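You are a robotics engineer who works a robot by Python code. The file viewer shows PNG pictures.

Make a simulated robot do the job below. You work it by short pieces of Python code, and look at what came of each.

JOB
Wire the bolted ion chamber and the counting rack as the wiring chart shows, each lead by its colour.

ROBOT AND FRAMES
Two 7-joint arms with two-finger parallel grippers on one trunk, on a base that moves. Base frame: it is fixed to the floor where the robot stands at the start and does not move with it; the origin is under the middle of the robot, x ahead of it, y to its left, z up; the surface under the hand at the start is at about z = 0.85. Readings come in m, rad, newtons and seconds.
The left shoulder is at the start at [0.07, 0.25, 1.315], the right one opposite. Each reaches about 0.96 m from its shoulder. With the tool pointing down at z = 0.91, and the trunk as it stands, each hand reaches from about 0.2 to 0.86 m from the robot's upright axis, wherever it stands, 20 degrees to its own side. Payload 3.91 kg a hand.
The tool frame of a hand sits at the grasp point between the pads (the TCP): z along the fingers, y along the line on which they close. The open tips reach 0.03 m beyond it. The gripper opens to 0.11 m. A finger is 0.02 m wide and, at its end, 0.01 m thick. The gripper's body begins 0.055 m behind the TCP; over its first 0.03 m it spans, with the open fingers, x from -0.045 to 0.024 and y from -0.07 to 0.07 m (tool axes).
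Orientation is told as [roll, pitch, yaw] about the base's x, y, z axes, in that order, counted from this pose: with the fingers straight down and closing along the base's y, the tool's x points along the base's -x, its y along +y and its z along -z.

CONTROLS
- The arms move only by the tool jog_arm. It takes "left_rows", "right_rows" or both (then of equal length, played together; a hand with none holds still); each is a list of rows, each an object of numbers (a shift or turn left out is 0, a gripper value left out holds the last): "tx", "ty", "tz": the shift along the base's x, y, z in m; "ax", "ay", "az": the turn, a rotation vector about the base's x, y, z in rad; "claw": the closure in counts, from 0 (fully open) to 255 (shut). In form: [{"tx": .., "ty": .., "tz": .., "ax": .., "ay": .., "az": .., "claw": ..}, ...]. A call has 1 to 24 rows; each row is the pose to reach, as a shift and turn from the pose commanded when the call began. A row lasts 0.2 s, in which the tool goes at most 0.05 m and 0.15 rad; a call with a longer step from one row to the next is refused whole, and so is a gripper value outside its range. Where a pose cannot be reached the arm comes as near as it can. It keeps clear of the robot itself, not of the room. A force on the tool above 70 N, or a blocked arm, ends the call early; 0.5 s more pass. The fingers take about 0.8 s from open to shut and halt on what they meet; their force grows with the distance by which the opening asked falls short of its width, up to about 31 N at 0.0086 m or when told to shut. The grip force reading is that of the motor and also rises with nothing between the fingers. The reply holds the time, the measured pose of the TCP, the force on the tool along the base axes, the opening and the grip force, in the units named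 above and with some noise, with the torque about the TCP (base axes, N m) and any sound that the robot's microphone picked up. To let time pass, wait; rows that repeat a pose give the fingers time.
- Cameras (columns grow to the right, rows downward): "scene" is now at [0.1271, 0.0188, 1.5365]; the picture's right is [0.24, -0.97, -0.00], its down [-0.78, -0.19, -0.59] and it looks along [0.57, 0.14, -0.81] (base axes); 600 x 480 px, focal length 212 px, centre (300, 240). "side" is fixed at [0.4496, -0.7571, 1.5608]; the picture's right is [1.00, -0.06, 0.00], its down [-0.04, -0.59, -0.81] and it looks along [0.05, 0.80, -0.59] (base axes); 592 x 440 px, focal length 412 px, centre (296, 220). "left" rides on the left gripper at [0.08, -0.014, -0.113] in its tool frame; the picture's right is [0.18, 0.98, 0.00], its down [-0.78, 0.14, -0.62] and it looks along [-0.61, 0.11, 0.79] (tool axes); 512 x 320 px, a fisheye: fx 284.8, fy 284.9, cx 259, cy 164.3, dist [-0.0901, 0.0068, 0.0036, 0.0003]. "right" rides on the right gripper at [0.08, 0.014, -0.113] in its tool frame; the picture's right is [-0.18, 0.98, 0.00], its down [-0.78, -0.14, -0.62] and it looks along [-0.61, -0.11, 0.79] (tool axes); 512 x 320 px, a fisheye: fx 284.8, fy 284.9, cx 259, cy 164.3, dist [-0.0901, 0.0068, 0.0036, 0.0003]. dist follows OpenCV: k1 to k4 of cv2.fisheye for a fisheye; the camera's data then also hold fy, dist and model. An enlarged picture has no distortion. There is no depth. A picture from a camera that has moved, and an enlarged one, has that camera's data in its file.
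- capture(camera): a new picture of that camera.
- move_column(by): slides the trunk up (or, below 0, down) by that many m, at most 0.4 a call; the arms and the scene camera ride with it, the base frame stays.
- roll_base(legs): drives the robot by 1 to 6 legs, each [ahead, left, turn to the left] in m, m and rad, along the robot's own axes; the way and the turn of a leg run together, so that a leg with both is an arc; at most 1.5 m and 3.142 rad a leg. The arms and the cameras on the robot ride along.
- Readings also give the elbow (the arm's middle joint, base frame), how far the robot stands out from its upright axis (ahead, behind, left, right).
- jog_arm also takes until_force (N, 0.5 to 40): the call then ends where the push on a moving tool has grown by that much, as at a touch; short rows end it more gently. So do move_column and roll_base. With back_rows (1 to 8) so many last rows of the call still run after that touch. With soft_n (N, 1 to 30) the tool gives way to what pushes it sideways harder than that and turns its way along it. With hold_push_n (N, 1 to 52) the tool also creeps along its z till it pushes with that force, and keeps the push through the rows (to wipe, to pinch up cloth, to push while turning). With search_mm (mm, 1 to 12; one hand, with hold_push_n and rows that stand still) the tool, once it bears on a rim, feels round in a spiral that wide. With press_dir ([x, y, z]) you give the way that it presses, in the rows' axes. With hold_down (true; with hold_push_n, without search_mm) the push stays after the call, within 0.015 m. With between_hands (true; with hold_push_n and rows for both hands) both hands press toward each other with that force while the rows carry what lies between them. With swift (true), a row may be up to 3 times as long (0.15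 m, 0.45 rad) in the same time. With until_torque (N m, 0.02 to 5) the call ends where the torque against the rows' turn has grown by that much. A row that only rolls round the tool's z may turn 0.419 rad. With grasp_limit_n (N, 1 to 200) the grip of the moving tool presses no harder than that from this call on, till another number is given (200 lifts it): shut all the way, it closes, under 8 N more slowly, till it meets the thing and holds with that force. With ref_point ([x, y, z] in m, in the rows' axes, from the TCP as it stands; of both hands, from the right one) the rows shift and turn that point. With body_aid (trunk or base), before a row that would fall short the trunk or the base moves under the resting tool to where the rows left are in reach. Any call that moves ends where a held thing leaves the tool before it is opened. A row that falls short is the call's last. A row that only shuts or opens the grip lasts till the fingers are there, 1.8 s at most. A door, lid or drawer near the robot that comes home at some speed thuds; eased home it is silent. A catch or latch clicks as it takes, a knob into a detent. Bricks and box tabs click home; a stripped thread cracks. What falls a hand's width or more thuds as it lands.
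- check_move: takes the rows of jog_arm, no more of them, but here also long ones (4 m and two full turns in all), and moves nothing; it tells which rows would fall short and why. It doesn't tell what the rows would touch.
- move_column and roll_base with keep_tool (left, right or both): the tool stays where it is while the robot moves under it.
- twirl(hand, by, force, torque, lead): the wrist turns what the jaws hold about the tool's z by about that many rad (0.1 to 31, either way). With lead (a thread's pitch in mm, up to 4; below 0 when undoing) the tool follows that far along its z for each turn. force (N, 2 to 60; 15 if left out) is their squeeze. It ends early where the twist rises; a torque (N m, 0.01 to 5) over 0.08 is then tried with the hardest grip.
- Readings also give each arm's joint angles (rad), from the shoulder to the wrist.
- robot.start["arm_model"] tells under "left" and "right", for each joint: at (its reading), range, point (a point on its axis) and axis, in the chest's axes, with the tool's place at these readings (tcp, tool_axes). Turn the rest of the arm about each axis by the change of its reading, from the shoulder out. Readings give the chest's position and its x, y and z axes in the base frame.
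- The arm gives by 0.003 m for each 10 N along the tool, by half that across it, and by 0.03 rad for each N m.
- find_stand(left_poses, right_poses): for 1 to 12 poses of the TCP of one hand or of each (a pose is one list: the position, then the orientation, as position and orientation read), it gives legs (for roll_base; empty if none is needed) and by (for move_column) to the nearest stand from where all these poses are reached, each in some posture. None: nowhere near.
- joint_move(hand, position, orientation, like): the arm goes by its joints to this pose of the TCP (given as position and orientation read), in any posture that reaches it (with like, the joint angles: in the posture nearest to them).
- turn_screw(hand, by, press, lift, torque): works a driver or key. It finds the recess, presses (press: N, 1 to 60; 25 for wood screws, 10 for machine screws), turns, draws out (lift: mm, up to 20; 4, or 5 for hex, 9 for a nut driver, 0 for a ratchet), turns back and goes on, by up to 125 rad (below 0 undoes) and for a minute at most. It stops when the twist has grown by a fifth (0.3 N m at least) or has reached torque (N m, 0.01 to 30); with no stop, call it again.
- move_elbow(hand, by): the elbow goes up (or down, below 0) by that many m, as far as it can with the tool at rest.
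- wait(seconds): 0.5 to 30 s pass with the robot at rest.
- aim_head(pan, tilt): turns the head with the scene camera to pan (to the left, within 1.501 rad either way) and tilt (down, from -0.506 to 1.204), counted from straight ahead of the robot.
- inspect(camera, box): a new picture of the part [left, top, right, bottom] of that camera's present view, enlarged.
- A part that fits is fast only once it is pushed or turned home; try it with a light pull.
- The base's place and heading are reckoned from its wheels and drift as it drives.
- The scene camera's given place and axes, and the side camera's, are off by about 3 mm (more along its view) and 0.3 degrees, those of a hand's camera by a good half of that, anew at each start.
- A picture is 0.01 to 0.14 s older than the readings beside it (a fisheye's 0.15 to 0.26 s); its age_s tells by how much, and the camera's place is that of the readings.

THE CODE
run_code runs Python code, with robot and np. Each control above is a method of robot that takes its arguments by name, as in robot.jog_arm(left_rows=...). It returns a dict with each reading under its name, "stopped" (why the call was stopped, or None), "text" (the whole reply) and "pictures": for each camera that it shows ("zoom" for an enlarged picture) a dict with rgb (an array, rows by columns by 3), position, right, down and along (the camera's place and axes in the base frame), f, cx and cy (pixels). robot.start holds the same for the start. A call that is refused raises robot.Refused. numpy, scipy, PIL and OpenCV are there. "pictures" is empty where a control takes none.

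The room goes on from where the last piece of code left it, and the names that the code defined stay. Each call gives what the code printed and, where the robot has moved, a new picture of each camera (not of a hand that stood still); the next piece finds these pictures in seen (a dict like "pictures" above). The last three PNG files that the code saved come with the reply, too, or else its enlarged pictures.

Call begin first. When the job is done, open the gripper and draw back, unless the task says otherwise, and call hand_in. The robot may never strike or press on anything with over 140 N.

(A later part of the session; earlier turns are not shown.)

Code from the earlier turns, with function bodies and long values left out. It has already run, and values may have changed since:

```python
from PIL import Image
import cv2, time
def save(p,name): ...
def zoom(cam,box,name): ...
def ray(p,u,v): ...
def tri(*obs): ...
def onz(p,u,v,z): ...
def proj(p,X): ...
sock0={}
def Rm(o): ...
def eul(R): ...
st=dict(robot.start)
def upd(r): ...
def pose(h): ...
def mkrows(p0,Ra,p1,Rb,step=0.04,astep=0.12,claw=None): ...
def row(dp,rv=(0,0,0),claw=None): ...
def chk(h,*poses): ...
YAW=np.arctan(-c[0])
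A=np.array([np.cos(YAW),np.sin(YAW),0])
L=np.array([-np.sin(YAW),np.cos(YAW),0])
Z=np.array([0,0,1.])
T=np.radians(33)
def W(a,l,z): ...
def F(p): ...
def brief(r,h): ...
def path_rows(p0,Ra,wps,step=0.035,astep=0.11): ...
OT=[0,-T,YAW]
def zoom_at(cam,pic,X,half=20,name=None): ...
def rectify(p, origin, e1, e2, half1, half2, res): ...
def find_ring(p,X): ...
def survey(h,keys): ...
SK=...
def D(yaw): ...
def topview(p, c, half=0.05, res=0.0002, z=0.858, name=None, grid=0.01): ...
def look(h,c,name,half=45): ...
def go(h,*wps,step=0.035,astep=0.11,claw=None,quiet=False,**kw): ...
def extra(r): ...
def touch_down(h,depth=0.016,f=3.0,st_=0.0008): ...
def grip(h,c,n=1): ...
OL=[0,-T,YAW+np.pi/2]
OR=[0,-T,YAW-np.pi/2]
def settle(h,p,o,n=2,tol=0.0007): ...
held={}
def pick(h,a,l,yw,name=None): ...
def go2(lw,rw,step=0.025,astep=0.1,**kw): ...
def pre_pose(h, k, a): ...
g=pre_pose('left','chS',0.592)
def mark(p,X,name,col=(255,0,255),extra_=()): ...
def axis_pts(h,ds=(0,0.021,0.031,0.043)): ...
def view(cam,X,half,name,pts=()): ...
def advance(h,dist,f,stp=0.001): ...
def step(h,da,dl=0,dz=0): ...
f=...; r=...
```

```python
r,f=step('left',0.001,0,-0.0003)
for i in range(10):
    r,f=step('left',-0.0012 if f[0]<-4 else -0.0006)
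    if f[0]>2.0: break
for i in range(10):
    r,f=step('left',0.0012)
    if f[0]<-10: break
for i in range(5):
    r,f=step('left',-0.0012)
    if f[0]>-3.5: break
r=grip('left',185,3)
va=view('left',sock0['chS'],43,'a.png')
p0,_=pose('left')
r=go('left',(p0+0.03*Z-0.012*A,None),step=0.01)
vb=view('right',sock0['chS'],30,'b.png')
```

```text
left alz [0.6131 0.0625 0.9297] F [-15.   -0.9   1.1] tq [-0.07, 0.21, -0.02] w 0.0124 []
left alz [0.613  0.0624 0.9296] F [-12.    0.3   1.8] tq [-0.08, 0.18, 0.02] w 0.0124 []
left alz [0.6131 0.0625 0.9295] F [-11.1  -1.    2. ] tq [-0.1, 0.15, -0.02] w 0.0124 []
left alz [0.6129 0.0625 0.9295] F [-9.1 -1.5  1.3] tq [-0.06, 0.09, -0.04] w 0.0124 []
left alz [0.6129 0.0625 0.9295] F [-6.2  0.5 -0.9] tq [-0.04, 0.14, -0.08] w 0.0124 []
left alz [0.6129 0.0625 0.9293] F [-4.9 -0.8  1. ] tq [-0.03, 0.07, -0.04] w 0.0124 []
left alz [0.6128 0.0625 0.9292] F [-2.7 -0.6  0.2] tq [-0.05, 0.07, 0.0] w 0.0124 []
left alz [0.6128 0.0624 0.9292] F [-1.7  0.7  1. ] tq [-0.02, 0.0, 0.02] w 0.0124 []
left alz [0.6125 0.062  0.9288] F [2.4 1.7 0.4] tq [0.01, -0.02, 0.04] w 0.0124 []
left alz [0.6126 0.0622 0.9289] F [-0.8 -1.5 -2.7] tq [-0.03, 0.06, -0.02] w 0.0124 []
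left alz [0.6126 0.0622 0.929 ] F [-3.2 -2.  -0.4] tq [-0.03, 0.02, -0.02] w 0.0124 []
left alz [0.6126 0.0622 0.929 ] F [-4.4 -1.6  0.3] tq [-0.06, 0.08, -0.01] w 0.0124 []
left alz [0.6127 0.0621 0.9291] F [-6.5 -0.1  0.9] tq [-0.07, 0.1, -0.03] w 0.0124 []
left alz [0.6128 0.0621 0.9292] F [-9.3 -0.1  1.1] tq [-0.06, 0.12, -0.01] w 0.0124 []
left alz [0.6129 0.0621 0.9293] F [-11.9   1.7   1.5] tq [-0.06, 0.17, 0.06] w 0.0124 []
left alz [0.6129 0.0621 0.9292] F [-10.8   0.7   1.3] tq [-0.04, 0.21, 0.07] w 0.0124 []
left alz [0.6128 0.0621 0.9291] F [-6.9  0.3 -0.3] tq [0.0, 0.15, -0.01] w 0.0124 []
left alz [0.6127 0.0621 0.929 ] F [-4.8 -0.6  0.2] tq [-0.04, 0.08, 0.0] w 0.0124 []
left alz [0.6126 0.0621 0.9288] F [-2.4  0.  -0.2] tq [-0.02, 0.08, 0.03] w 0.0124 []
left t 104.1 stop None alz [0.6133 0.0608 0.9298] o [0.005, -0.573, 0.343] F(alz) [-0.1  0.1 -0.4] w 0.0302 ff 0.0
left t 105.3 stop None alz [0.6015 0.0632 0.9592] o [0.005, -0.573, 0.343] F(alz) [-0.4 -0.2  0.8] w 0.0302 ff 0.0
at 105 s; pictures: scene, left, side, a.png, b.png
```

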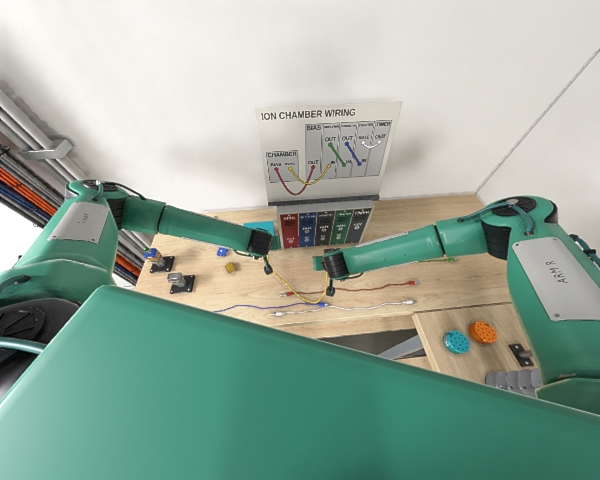

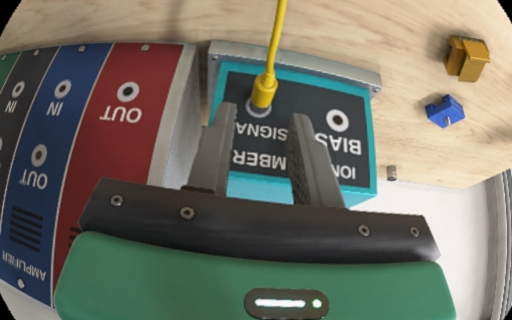

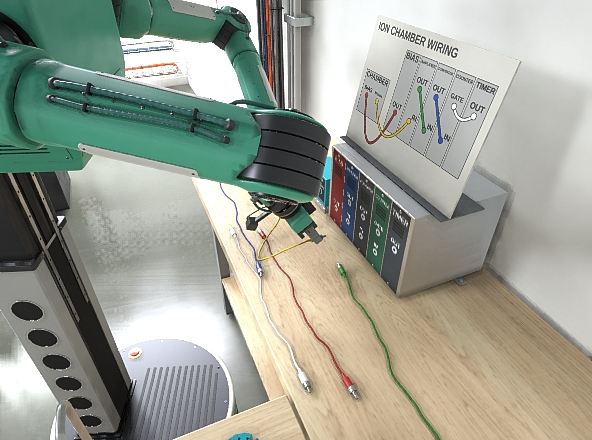

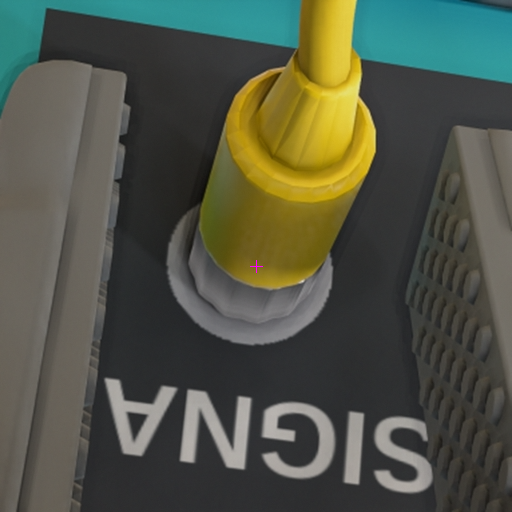

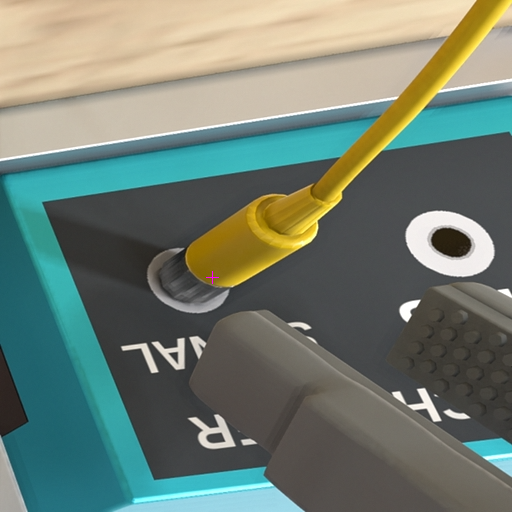

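```python
SK={k:(l-0.0018,z) for k,(l,z) in SK.items()}
for k,(l,z) in SK.items(): sock0[k]=W(0.645,l,z)
r=go('left',(W(0.56,0.085,0.985),OT),(W(0.53,0.095,0.985),OT),step=0.02)
g=pre_pose('right','ampI',0.592); print(F(g))
r=go('right',(g-0.03*A+0.01*Z,OT),(g,OT),step=0.015)
r=settle('right',g,OT); brief(r,'right')
im=survey('right',['bias','conI','cntI','chS'])
va=view('right',sock0['ampI'],43,'a.png',axis_pts('right'))
vb=view('left',sock0['ampI'],30,'b.png',axis_pts('right'))
```

```text
left t 106.8 stop None alz [0.5301 0.0957 0.9846] o [0.001, -0.58, 0.346] F(alz) [ 0.3 -0.   0. ] w 0.0302 ff 0.0
[ 0.592  -0.1043  0.9291]
right t 109.0 stop None alz [ 0.5919 -0.1027  0.9294] o [-0.002, -0.573, 0.347] F(alz) [-0.4 -0.1 -0.4] w 0.0128 ff 31.0
right t 111.3 stop None alz [ 0.5925 -0.1047  0.9288] o [-0.006, -0.579, 0.346] F(alz) [-0.5 -0.1 -0.7] w 0.0128 ff 31.0
bias [ 0.645  -0.0374  0.905 ] 0.88
conI [ 0.645  -0.1709  0.9046] 0.9
cntI [ 0.645  -0.2376  0.9046] 0.91
chS [0.645  0.0586 0.9062] 0.35
at 111 s; pictures: scene, right, left, side, a.png, b.png
```

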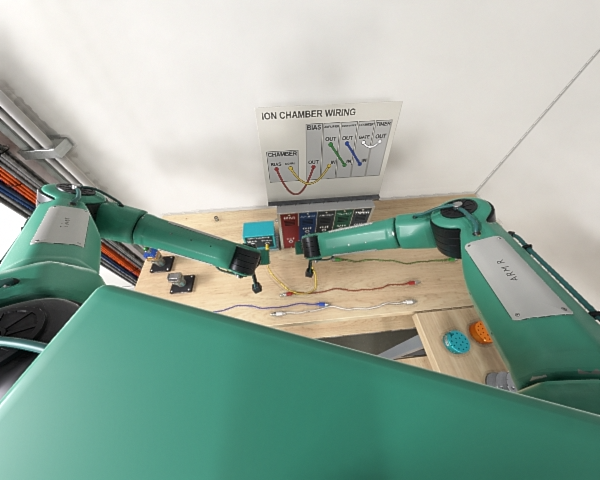

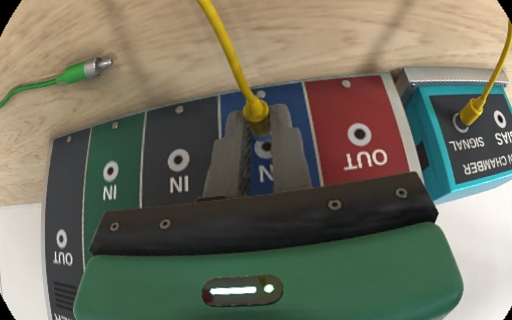

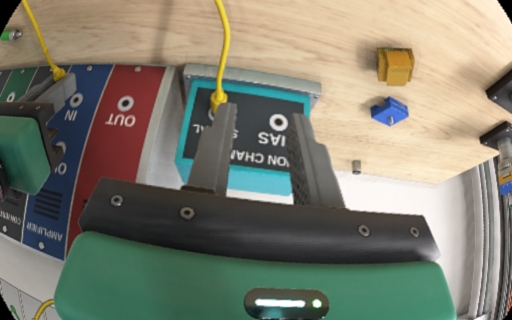

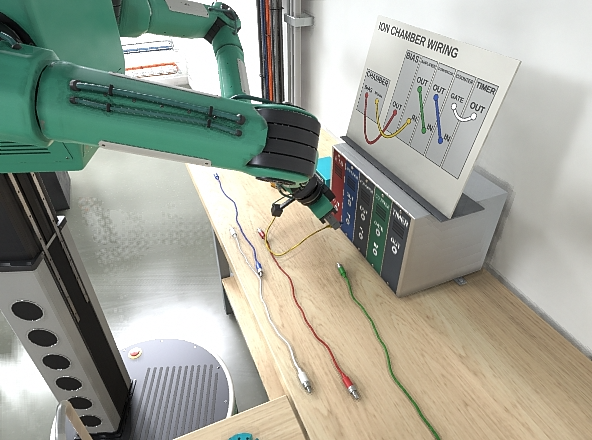

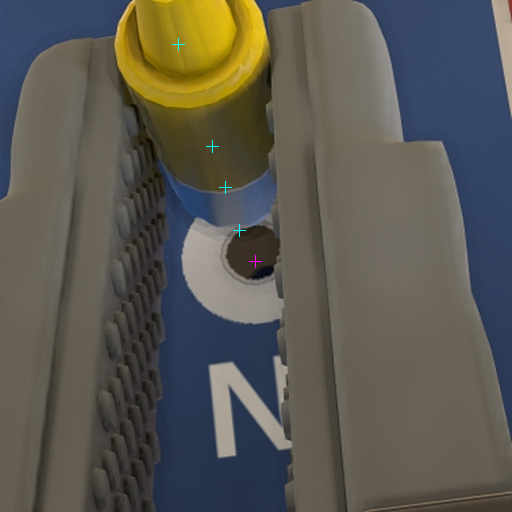

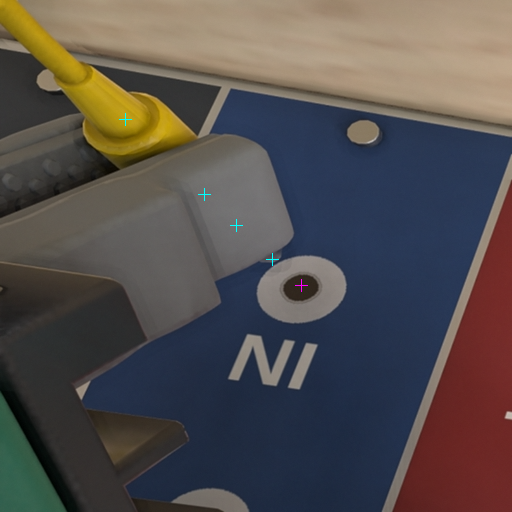

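```python
def insert(h,fmax=15,first=True):
    if first:
        r=advance(h,0.016,4.5)
    f=F(st[h+'_ft_force']); snap=any('snap' in l or 'click' in l for l in extra(st))
    for i in range(18):
        dl=float(np.clip(f[1]*0.00015,-0.0006,0.0006)) if abs(f[1])>2 else 0
        dz=float(np.clip(f[2]*0.0001,-0.0004,0.0004)) if abs(f[2])>3 else 0
        r,f=step(h,0.0015,dl,dz)
        snap=snap or any('heard' in l for l in extra(r))
        if f[0]<-fmax or r['stopped']: break
    print('snap',snap); return snap
def test_release(h):
    a0=F(st[h+'_position'])[0]; f=F(st[h+'_ft_force'])
    def q(da):
        r=upd(robot.jog_arm(**{h+'_rows':[row(W(da,0,0))]*4})); f=F(r[h+'_ft_force'])
        hd=[l for l in extra(r) if 'heard' in l]
        print('(%.4f %.1f%s)'%(F(r[h+'_position'])[0],f[0],hd or ''),end=' '); return f
    for i in range(14):
        f=q(-0.002 if f[0]<-6 else -0.0007)
        if f[0]>2.0: break
    for i in range(10):
        f=q(0.002 if f[0]>-6 else 0.0012)
        if f[0]<-11: break
    for i in range(6):
        f=q(-0.002 if f[0]<-7 else -0.001)
        if f[0]>-3.5: break
    print()
    grip(h,185,3)
    p0,_=pose(h)
    return go(h,(p0+0.03*Z-0.012*A,None),step=0.01)
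r,f=step('right',0,-0.0007,0.001)
ok=insert('right')
va=view('right',sock0['ampI'],43,'a.png')
vb=view('left',sock0['ampI'],30,'b.png')
```

```text
right alz [ 0.5908 -0.1048  0.9299] F [-0.   0.8  1. ] tq [0.02, 0.02, 0.0] w 0.0128 []
right t 115.8 stop None alz [ 0.6057 -0.1053  0.9296] o [-0.006, -0.575, 0.349] F(alz) [-2.8 -1.3 -0.6] w 0.0128 ff 30.7
["right joints allow a turn about the tool's z of: [5.236, -1.745]"]
right alz [ 0.6067 -0.1038  0.9296] F [-4.6 -0.7 -0.9] tq [-0.08, 0.13, -0.05] w 0.0128 []
right alz [ 0.6092 -0.1047  0.9291] F [-4.6 -1.  -0.1] tq [-0.05, 0.09, -0.02] w 0.0128 []
right alz [ 0.6098 -0.1047  0.9292] F [-7.3 -1.   0.1] tq [-0.07, 0.1, -0.03] w 0.0128 []
right alz [ 0.6098 -0.1043  0.9302] F [-8.7 -0.4  1.6] tq [-0.09, 0.17, -0.03] w 0.0128 []
right alz [ 0.611  -0.1047  0.9292] F [-11.4  -1.3   3.8] tq [-0.08, 0.11, -0.06] w 0.0128 []
right alz [ 0.6134 -0.1052  0.93  ] F [-10.2  -2.3   1.4] tq [-0.09, 0.15, -0.11] w 0.0128 []
right alz [ 0.6148 -0.1045  0.9289] F [-8.3 -0.7  0.4] tq [-0.05, 0.17, -0.03] w 0.0128 ['heard: snap']
right alz [ 0.6152 -0.105   0.9294] F [-10.2  -0.5   0.2] tq [-0.12, 0.17, -0.05] w 0.0128 []
right alz [ 0.6154 -0.105   0.9296] F [-14.5  -2.3  -0.4] tq [-0.18, 0.26, -0.05] w 0.0128 []
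right alz [ 0.6154 -0.1049  0.9297] F [-19.8  -2.1   1.9] tq [-0.18, 0.28, -0.08] w 0.0128 []
snap True
at 125 s; pictures: scene, right, side, a.png, b.png
```

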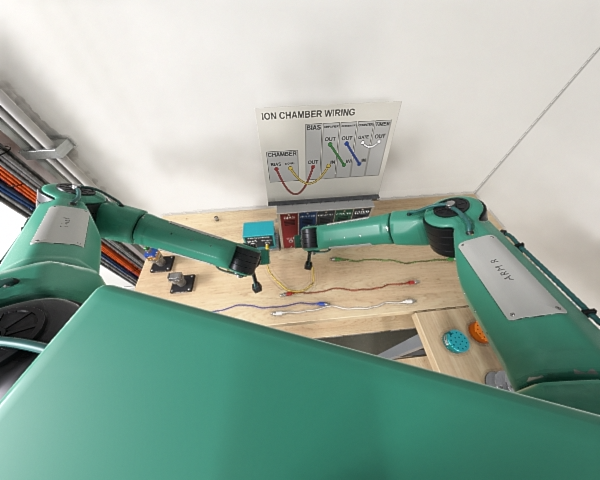

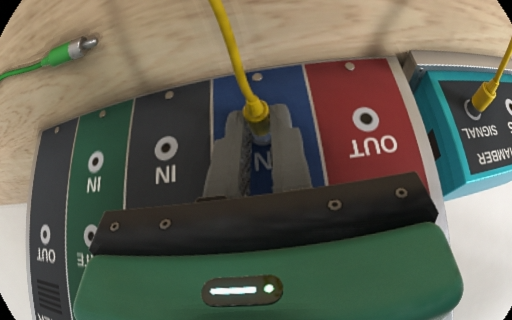

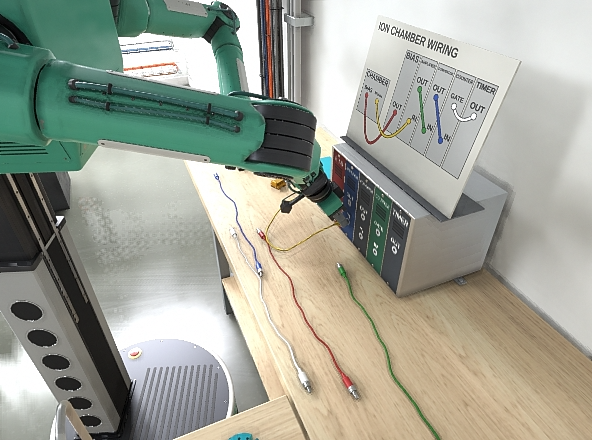

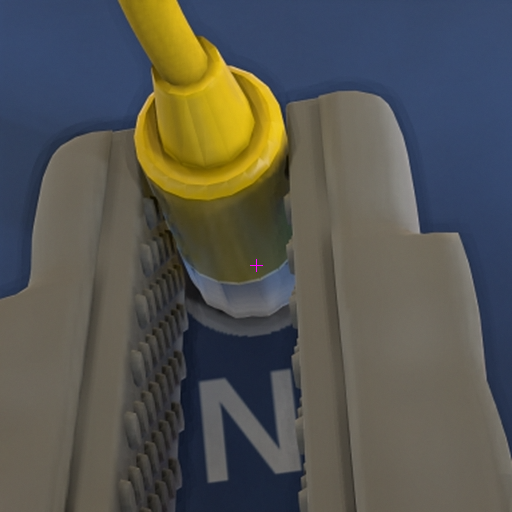

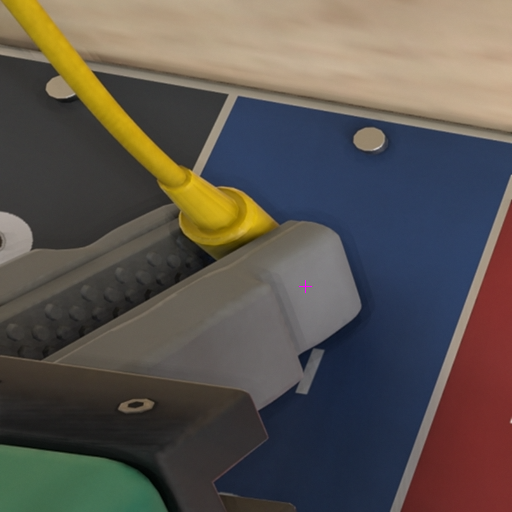

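```python
r=test_release('right')
vb=view('left',sock0['ampI'],30,'a.png')
r=go('right',(W(0.55,-0.15,1.0),OT),(W(0.47,-0.40,1.0),[0,-T,YAW-0.8]),(W(0.431,-0.487,0.94),OR))
robot.wait(seconds=0.5)
pr=look('right',(0.431,-0.4975),'b.png')
s1=zoom('scene',[200,215,460,335],'c.png')
```

```text
(0.6154 -14.6) (0.6153 -10.0) (0.6152 -6.2) (0.6152 -1.7) (0.6151 1.6) (0.6150 4.9) (0.6152 0.2) (0.6152 -5.7) (0.6152 -10.5) (0.6154 -14.8) (0.6153 -9.4) (0.6152 -3.9) (0.6152 -3.9) (0.6152 -0.9) 
right t 138.6 stop None alz [ 0.6146 -0.106   0.9296] o [-0.005, -0.572, 0.348] F(alz) [ 0.4 -0.8  0.2] w 0.0305 ff 0.0
right t 139.8 stop None alz [ 0.6027 -0.1048  0.9614] o [-0.003, -0.572, 0.348] F(alz) [-0.5 -0.9  0.7] w 0.0305 ff 0.0
right t 144.8 stop None alz [ 0.4293 -0.4868  0.9383] o [-0.001, -0.576, -1.219] F(alz) [-0.2  0.7 -0.2] w 0.0305 ff 0.0
at 145 s; pictures: scene, right, side, a.png, b.png, c.png
```

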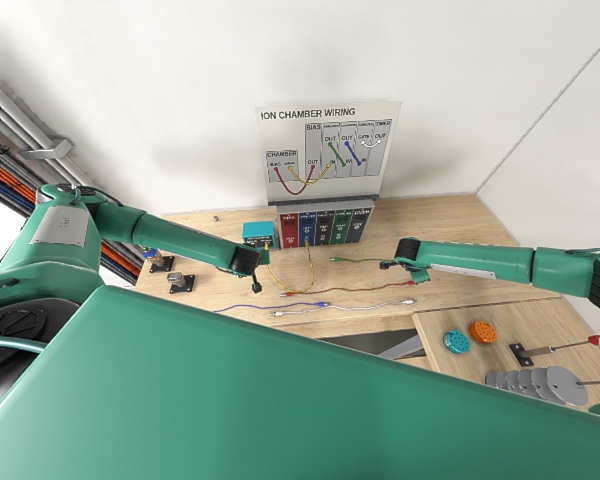

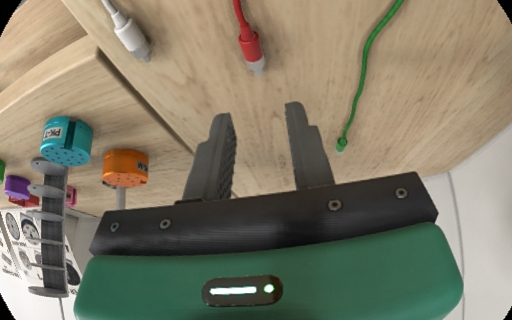

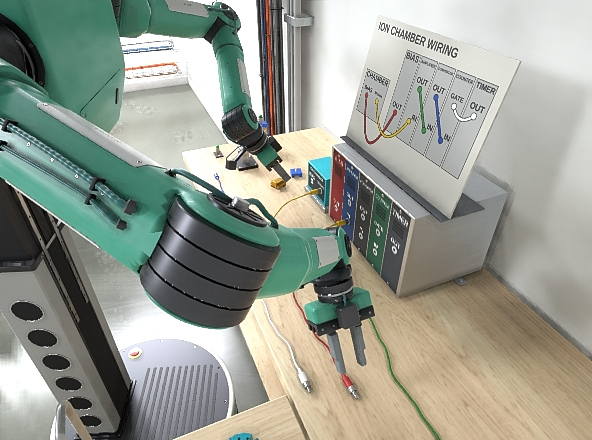

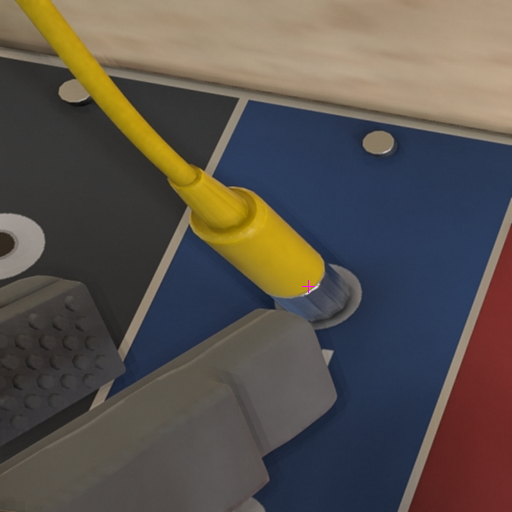

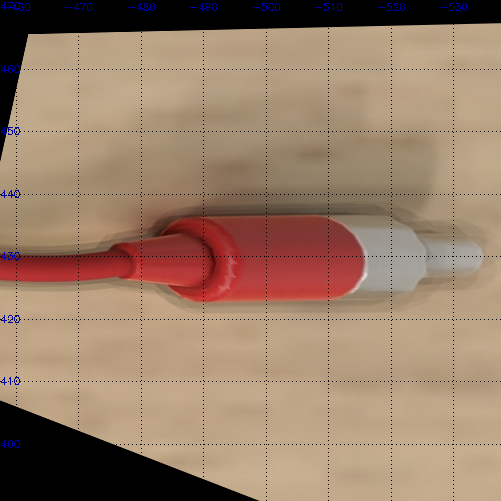

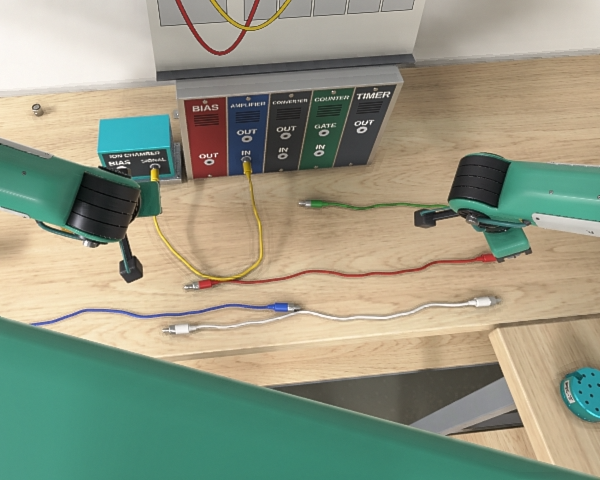

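```python
sc=seen['scene']
for n,(u,v) in dict(standbase=(520,355),wheelbase=(495,380),orange=(483,333)).items(): print(n,F(onz(sc,u,v,0.85)))
b=onz(sc,520,355,0.85)
for z in (1.0,1.05,1.1,1.15,1.2): print(z,F(onz(sc,594,340,z)),F(onz(sc,567,385,z)))
print(F(st['right_elbow']))
pr=pick('right',0.4297,-0.489,YAW-np.pi/2,'a.png')
print(chk('right',(W(0.44,-0.67,0.89),OR)))
```

```text
standbase [ 0.1566 -0.7496  0.85  ]
wheelbase [ 0.1011 -0.6249  0.85  ]
orange [ 0.2324 -0.6707  0.85  ]
1.0 [ 0.1636 -0.8374  1.    ] [ 0.0779 -0.6787  1.    ]
1.05 [ 0.1606 -0.7731  1.05  ] [ 0.0817 -0.627   1.05  ]
1.1 [ 0.1576 -0.7088  1.1   ] [ 0.0855 -0.5753  1.1   ]
1.15 [ 0.1546 -0.6445  1.15  ] [ 0.0893 -0.5235  1.15  ]
1.2 [ 0.1516 -0.5801  1.2   ] [ 0.0931 -0.4718  1.2   ]
[ 0.2044 -0.5825  1.3196]
right t 147.7 stop None alz [ 0.4277 -0.4871  0.8888] o [0.005, -0.579, -1.223] F(alz) [-0.4  0.5 -0.6] w 0.0305 ff 0.0
right t 151.1 stop stopped in row 15 (right hand): the force on the tool changed by as much as was asked; the commanded pose now lies on the row's line, as far along as the tool got alz [ 0.4271 -0.489   0.8801] o [0.005, -0.579, -1.223] F(alz) [ 0.5 -0.5  0.9] w 0.0305 ff 0.1
right t 152.1 stop None alz [ 0.4278 -0.4888  0.8813] o [0.003, -0.579, -1.223] F(alz) [1.1 0.7 0.6] w 0.0127 ff 31.3
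held {'p': array([ 0.0134, -0.0001,  0.0205]), 'd': array([-0.837 , -0.0016,  0.5472]), 'z': np.float64(0.8813)}
every row is in reach
at 153 s; pictures: scene, right, side, a.png
```

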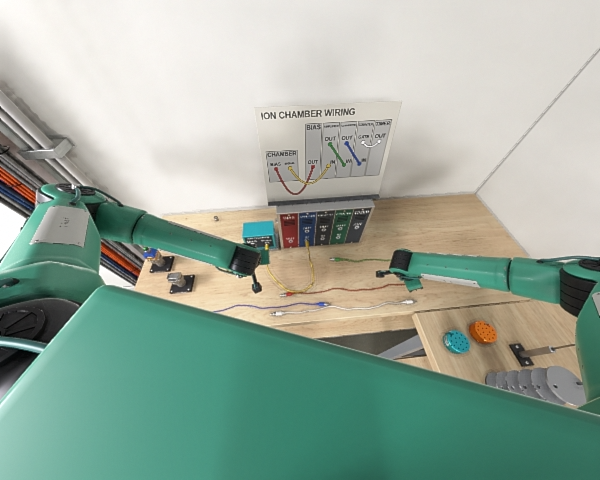

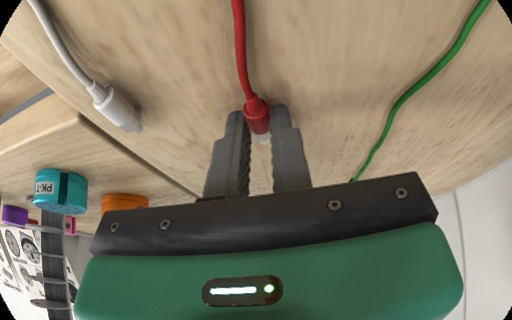

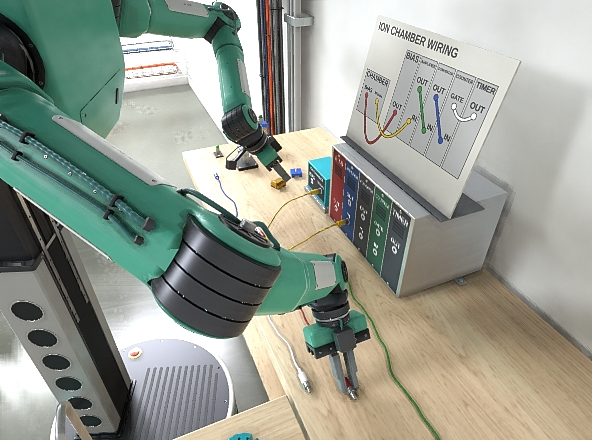

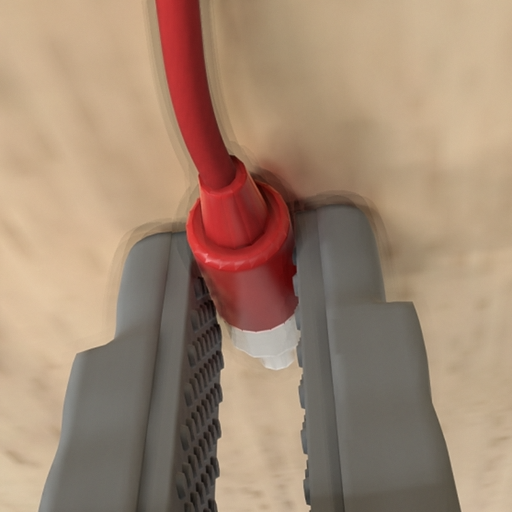

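```python
r=go('right',(W(0.43,-0.495,0.892),OR),(W(0.445,-0.665,0.892),OR),step=0.012)
print(F(r['right_elbow']))
s1=zoom('scene',[240,235,400,335],'c.png')
```

```text
right t 156.6 stop None alz [ 0.4452 -0.6657  0.8907] o [0.004, -0.575, -1.225] F(alz) [-0.3 -0.5 -0.8] w 0.0127 ff 30.7
[ 0.1689 -0.5966  1.3049]
at 157 s; pictures: scene, right, side, c.png
```

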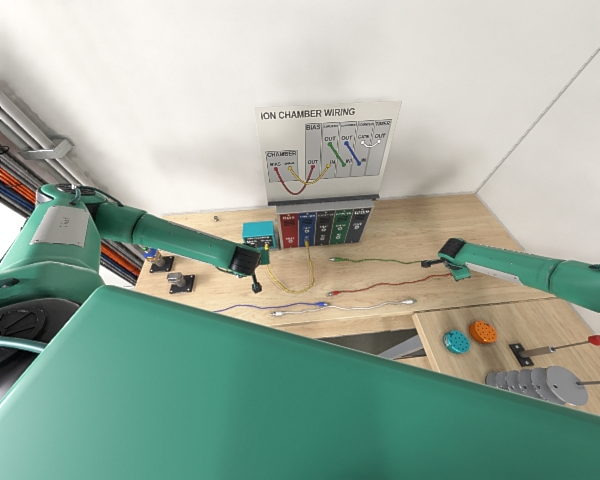

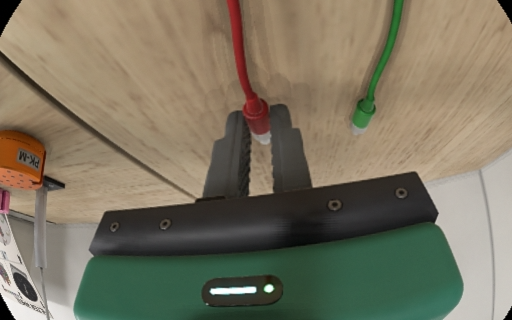

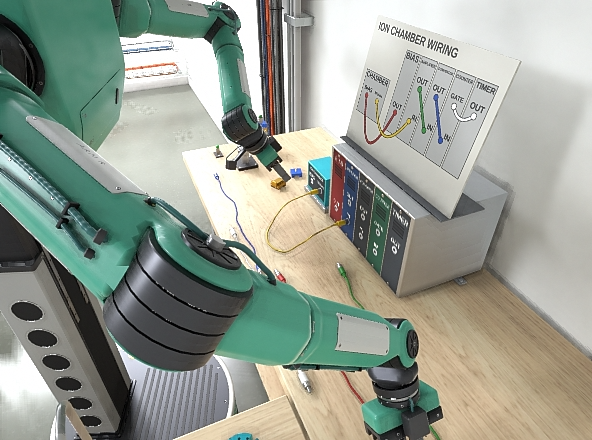

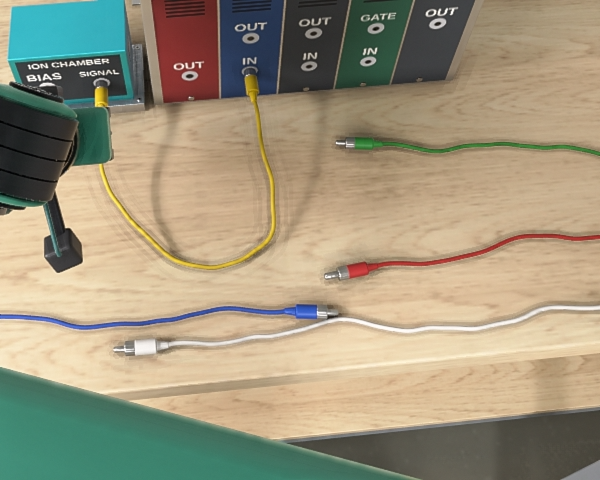

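```python
X1=onz(s1,367,269,0.857); X2=onz(s1,325,276,0.857); print(F(X1),F(X2))
ywl=np.arctan2(*(X2-X1)[[1,0]]); print(np.degrees(ywl-YAW))
c=F(X1); o=[0,-T,ywl]
wps=[(W(0.48,-0.05,1.0),[0,-T,YAW+0.6]),(W(c[0],c[1],0.98),o),(W(c[0],c[1],0.94),o)]
print(chk('left',*wps))
r=go('left',*wps); print(r['left_joint angles'],F(r['left_elbow']))
robot.wait(seconds=0.5)
pl=look('left',(c[0],c[1]+0.01),'a.png')
```

```text
[ 0.4246 -0.2024  0.857 ] [ 0.4217 -0.1586  0.857 ]
93.76706407867897
every row is in reach
left t 161.2 stop None alz [ 0.4242 -0.2024  0.9419] o [0.003, -0.571, 1.983] F(alz) [ 0.1 -0.6 -0.2] w 0.0302 ff 0.0
[1.194, -0.098, -1.929, 1.203, -1.691, 1.707, 0.246] [0.4752 0.0356 1.2595]
at 162 s; pictures: scene, left, side, a.png
```

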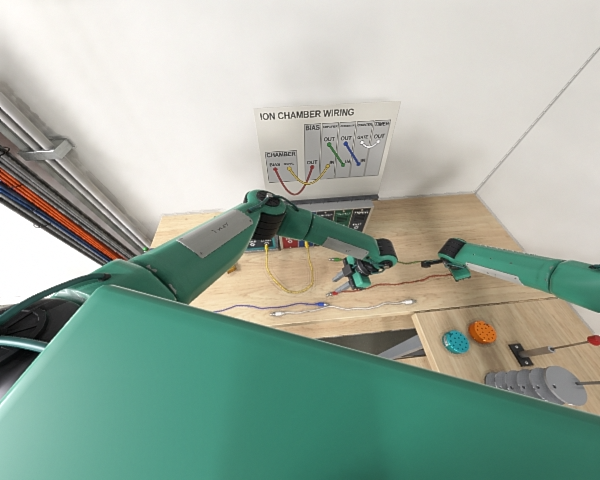

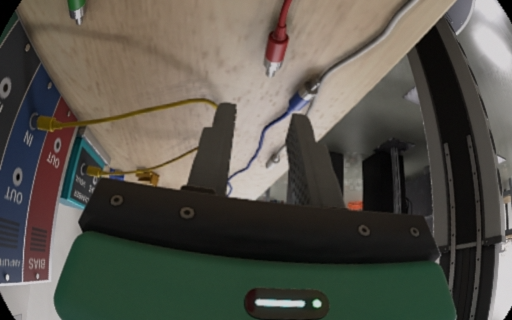

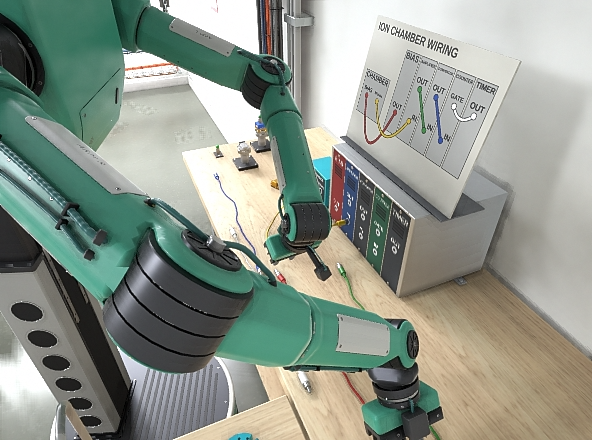

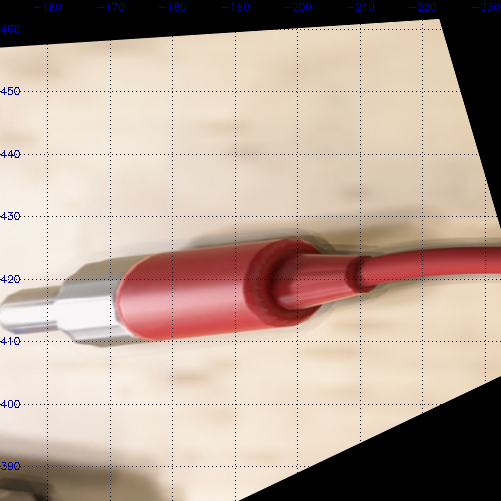

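```python
pl=pick('left',0.4203,-0.198,YAW+np.radians(96.4),'a.png')
lw=[(W(0.43,-0.20,0.98),OL),(W(0.47,0.04,0.99),[0,-T,YAW+0.8]),(W(0.54,0.1214,0.97),OT)]
rw=[(W(0.445,-0.655,0.98),OR),(W(0.47,-0.34,0.99),[0,-T,YAW-0.8]),(W(0.54,-0.17,0.98),OT)]
print(chk('left',*lw)); print(chk('right',*rw))
```

```text
left t 163.8 stop None alz [ 0.4198 -0.1971  0.8902] o [0.007, -0.577, 2.03] F(alz) [ 0.1 -0.9  0.2] w 0.0302 ff 0.1
left t 167.4 stop stopped in row 16 (left hand): the force on the tool changed by as much as was asked; the commanded pose now lies on the row's line, as far along as the tool got alz [ 0.4196 -0.1984  0.8814] o [0.006, -0.578, 2.03] F(alz) [0.  0.  0.5] w 0.0302 ff 0.1
left t 168.4 stop None alz [ 0.4194 -0.1978  0.8814] o [0.006, -0.578, 2.03] F(alz) [ 0.6 -0.1 -0.4] w 0.0128 ff 30.5
held {'p': array([ 0.0127, -0.0001,  0.0195]), 'd': array([-0.8376, -0.0033,  0.5463]), 'z': np.float64(0.8801)}
every row is in reach
right hand would fall short: row 2, 3 (row 2: the arm would meet the other arm; short by 0.16 m and 0.384 rad; the last pose is in reach with the trunk moved by -0.2 m; with body_aid the robot looks for a place from which the rows are in reach)
at 169 s; pictures: scene, left, side, a.png
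```

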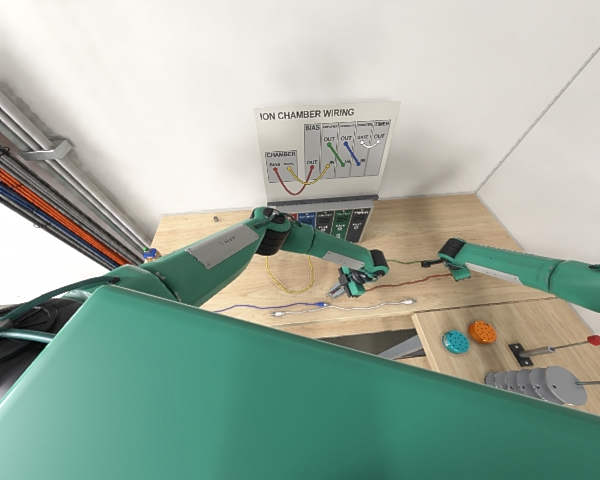

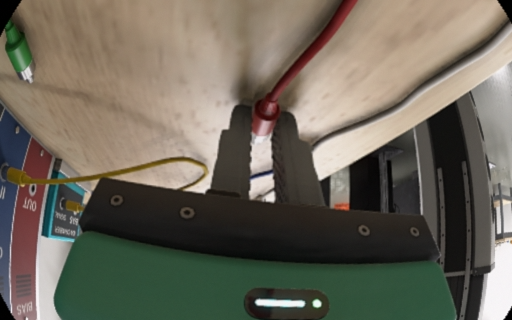

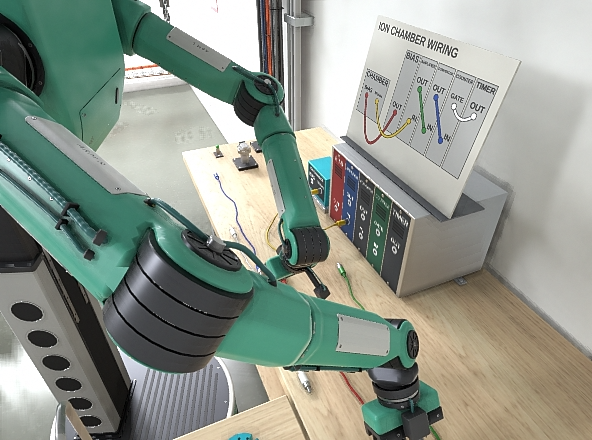

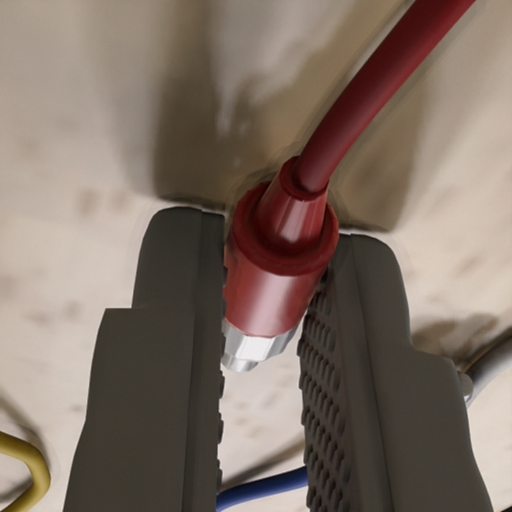

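```python
lw=[(W(0.43,-0.205,0.99),OL),(W(0.48,0.04,1.0),[0,-T,YAW+0.8]),(W(0.56,0.1214,0.98),OT)]
rw=[(W(0.445,-0.655,0.99),OR),(W(0.48,-0.34,1.0),[0,-T,YAW-0.8]),(W(0.55,-0.13,0.98),OT)]
r=go2(lw,rw)
g=pre_pose('left','chB',0.589); print(F(g))
r=go2([(g,OT)],[(W(0.535,-0.10,0.975),OT)],step=0.015)
r=settle('left',g,OT); brief(r,'left')
va=view('left',sock0['chB'],43,'a.png',axis_pts('left',(0,0.021,0.031,0.046)))
vb=view('right',sock0['chB'],35,'b.png',axis_pts('left',(0,0.021,0.031,0.046)))
```

```text
left t 176.8 stop None alz [0.5607 0.1191 0.9809] o [-0.005, -0.57, 0.342] F(alz) [ 0.4  0.1 -0.6] w 0.0128 ff 30.8
right t 176.8 stop None alz [ 0.5502 -0.1306  0.9808] o [0.001, -0.578, 0.349] F(alz) [0.7 0.4 0.1] w 0.0128 ff 31.0
[0.589  0.1215 0.9291]
left t 178.6 stop None alz [0.5873 0.1218 0.9264] o [-0.003, -0.577, 0.354] F(alz) [ 1.3 -0.3 -0.1] w 0.0128 ff 31.0
right t 178.6 stop None alz [ 0.535  -0.0994  0.9763] o [-0.001, -0.575, 0.349] F(alz) [-0.8  0.2  0. ] w 0.0128 ff 30.9
left t 181.1 stop None alz [0.5884 0.122  0.9289] o [-0.003, -0.577, 0.348] F(alz) [ 0.4 -0.1 -0.6] w 0.0128 ff 30.7
at 181 s; pictures: scene, right, left, side, a.png, b.png
```

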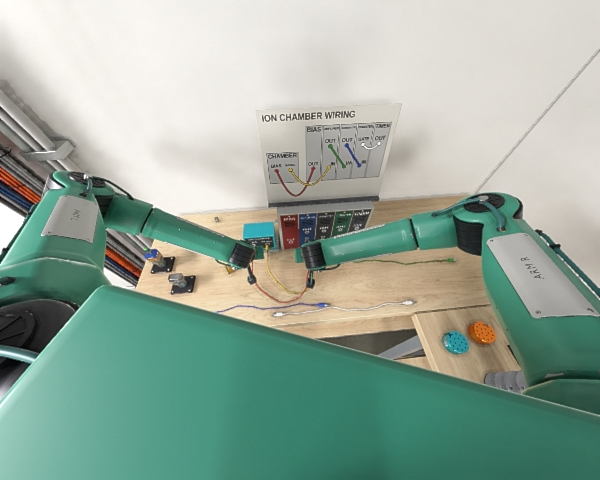

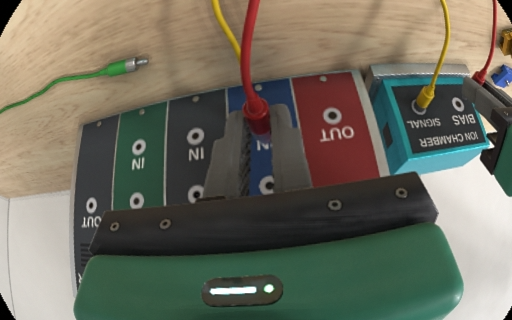

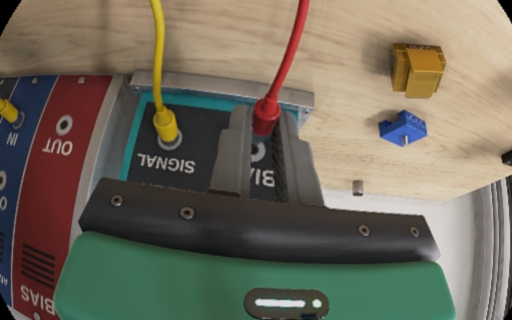

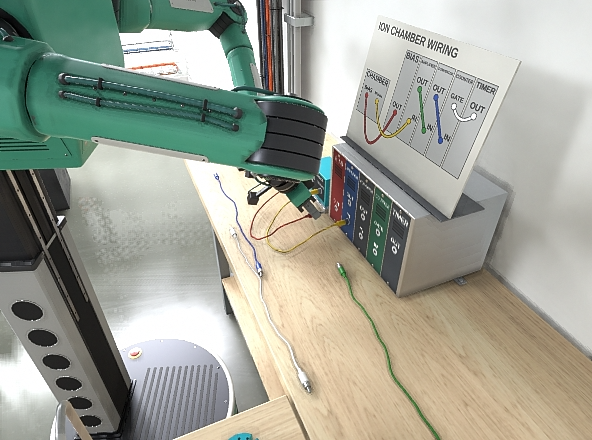

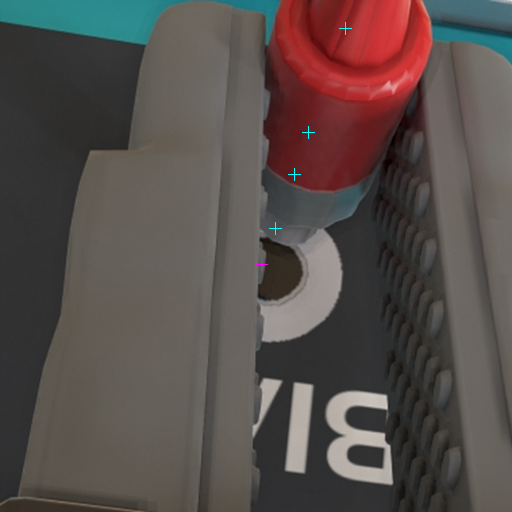

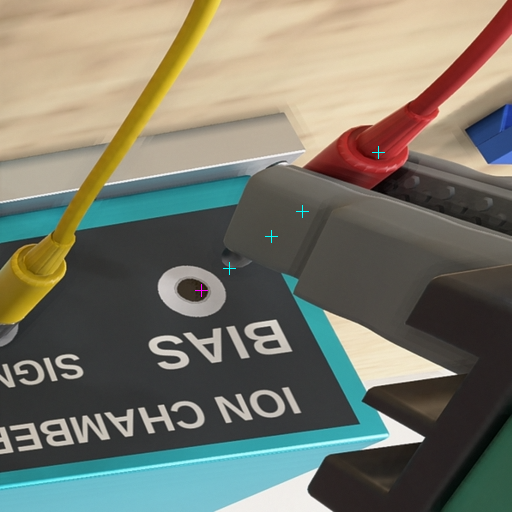

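```python
tip,e1=tri((va,289,217),(vb,230,257)); so,e2=tri((va,271,269),(vb,192,290)); bk,e3=tri((va,353,25),(vb,373,153))
print(F(tip),e1,F(so),e2,F(bk),e3); print('sock-tip',F(so-tip),'axis',F(tip-bk), 'tcp',F(pose('left')[0]))
```

```text
[0.6342 0.123  0.9028] [0.0009569196379848733, 0.000956919637984892] [0.6499 0.123  0.9034] [0.0007632792512826553, 0.0007632792512827399] [0.59   0.1226 0.9042] [6.308103154689863e-05, 6.30810315468332e-05]
sock-tip [0.0157 0.     0.0005] axis [ 0.0442  0.0004 -0.0014] tcp [0.5884 0.122  0.9289]
at 181 s; pictures: none, as the robot has not moved
```

```python
r,f=step('left',0.006,-0.0002,0.0007)
ok=insert('left')
va=view('left',sock0['chB'],43,'a.png')
vb=view('right',sock0['chB'],35,'b.png')
```

```text
left alz [0.5956 0.1211 0.9289] F [ 0.4  0.6 -0.1] tq [0.03, -0.01, 0.02] w 0.0128 []
left t 185.3 stop stopped in row 14 (left hand): the force on the tool changed by as much as was asked; the commanded pose now lies on the row's line, as far along as the tool got alz [0.6077 0.1225 0.9301] o [-0.005, -0.566, 0.347] F(alz) [ 0.1 -1.1 -0.7] w 0.0128 ff 31.0
["left joints allow a turn about the tool's z of: [2.094, -4.712]", "stopped in row 14 (left hand): the force on the tool changed by as much as was asked; the commanded pose now lies on the row's line, as far along as the tool got"]
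left alz [0.6081 0.1226 0.9302] F [-1.6 -2.1 -2. ] tq [-0.06, 0.07, -0.06] w 0.0128 []
left alz [0.6087 0.1225 0.9296] F [-3.  -0.4 -1.9] tq [-0.05, 0.15, 0.01] w 0.0128 []
left alz [0.6097 0.1221 0.9293] F [-2.9  0.4 -1.8] tq [-0.04, 0.19, 0.04] w 0.0128 []
left alz [0.6112 0.1225 0.9305] F [-2.8  1.  -2.5] tq [-0.03, 0.14, 0.03] w 0.0128 []
left alz [0.6127 0.1219 0.9288] F [-5.1  1.8 -0.8] tq [0.0, 0.18, 0.02] w 0.0128 []
left alz [0.6132 0.1219 0.9288] F [-6.9  0.5 -0.8] tq [-0.02, 0.18, 0.05] w 0.0128 []
left alz [0.6118 0.1219 0.9297] F [-7.3 -0.  -1.8] tq [-0.02, 0.21, 0.0] w 0.0128 []
left alz [0.6131 0.1231 0.9321] F [-9.8  0.5  0.1] tq [-0.07, 0.18, -0.02] w 0.0128 []
left alz [0.6152 0.1229 0.9303] F [-11.4   0.9   1.3] tq [-0.07, 0.22, 0.02] w 0.0128 []
left alz [0.6172 0.1225 0.9297] F [-8.9  0.   0.4] tq [-0.1, 0.19, 0.02] w 0.0128 ['heard: snap']
left alz [0.6187 0.1228 0.9292] F [-9.5  0.9 -2. ] tq [-0.08, 0.23, -0.03] w 0.0128 []
left alz [0.6187 0.1228 0.9293] F [-10.9  -0.4  -0.9] tq [-0.13, 0.25, -0.01] w 0.0128 []
left alz [0.6188 0.1228 0.9294] F [-15.3   0.5  -1.3] tq [-0.09, 0.34, -0.01] w 0.0128 []
snap True
at 197 s; pictures: scene, left, side, a.png, b.png
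```

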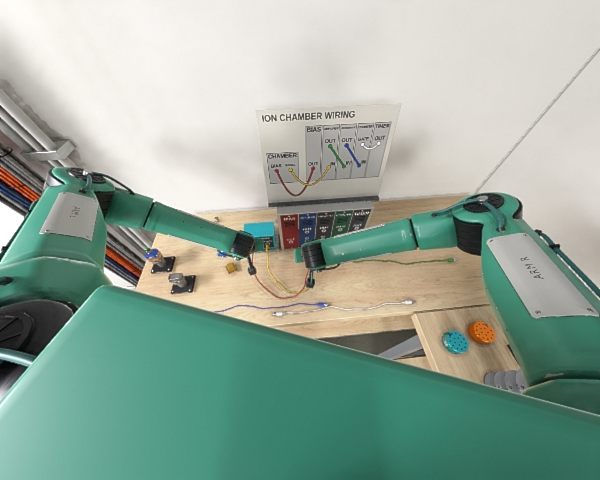

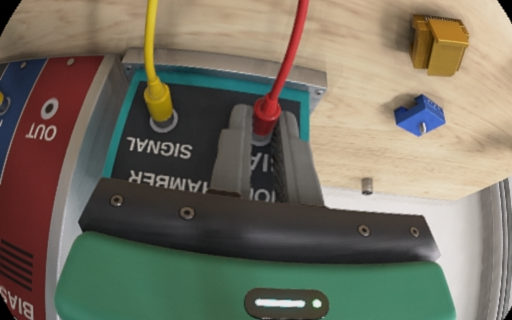

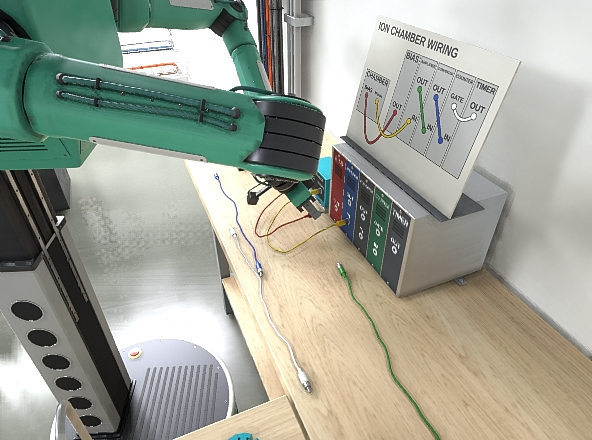

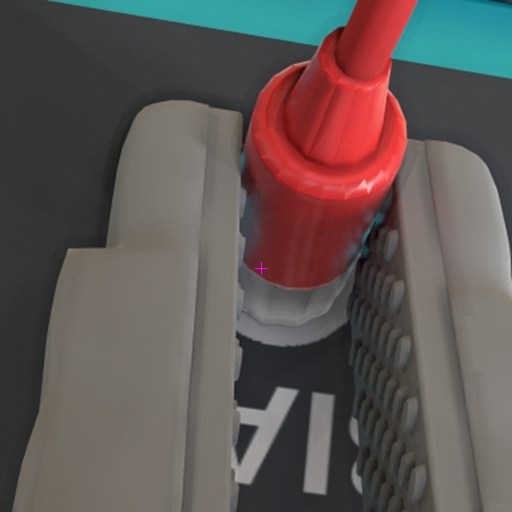

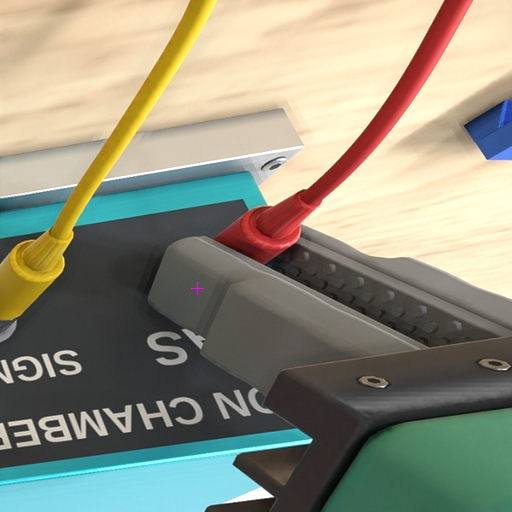

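```python
r=test_release('left')
vb=view('right',sock0['chB'],30,'c.png')
r=go('left',(W(0.57,0.14,0.985),OT),(W(0.545,0.16,0.985),OT),step=0.02)
g=pre_pose('right','bias',0.589)+W(0,-0.0007,0.0); print(F(g))
r=go('right',(g-0.025*A+0.04*Z,OT),(g,OT),step=0.015)
r=settle('right',g,OT); brief(r,'right')
va=view('right',sock0['bias'],43,'a.png',axis_pts('right',(0,0.021,0.031,0.046)))
vb=view('left',sock0['bias'],30,'b.png',axis_pts('right',(0,0.021,0.031,0.046)))
```

```text
(0.6188 -11.7) (0.6187 -8.6) (0.6185 -3.5) (0.6185 -3.1) (0.6185 -1.4) (0.6185 1.1) (0.6184 2.2) (0.6184 -0.8) (0.6186 -5.0) (0.6187 -10.1) (0.6188 -13.4) (0.6188 -9.9) (0.6186 -5.5) (0.6185 -3.5) (0.6185 -2.0) 
left t 211.4 stop None alz [0.6182 0.1227 0.9297] o [-0.005, -0.572, 0.349] F(alz) [-0.9 -0.6 -1.2] w 0.0297 ff 0.0
left t 212.7 stop None alz [0.6066 0.1215 0.9604] o [-0.004, -0.574, 0.353] F(alz) [ 0.1  0.8 -0.3] w 0.0297 ff 0.1
left t 214.1 stop None alz [0.5456 0.1609 0.9853] o [0.004, -0.574, 0.343] F(alz) [-0.3  0.1  0.4] w 0.0297 ff 0.0
[ 0.589  -0.0371  0.9303]
right t 216.9 stop None alz [ 0.5895 -0.037   0.9308] o [0.0, -0.575, 0.348] F(alz) [-0.   0.5 -1. ] w 0.0127 ff 30.9
right t 218.9 stop None alz [ 0.5894 -0.036   0.93  ] o [0.0, -0.576, 0.34] F(alz) [-0.1  0.1 -0.2] w 0.0127 ff 30.7
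at 219 s; pictures: scene, right, left, side, c.png, a.png, b.png
```

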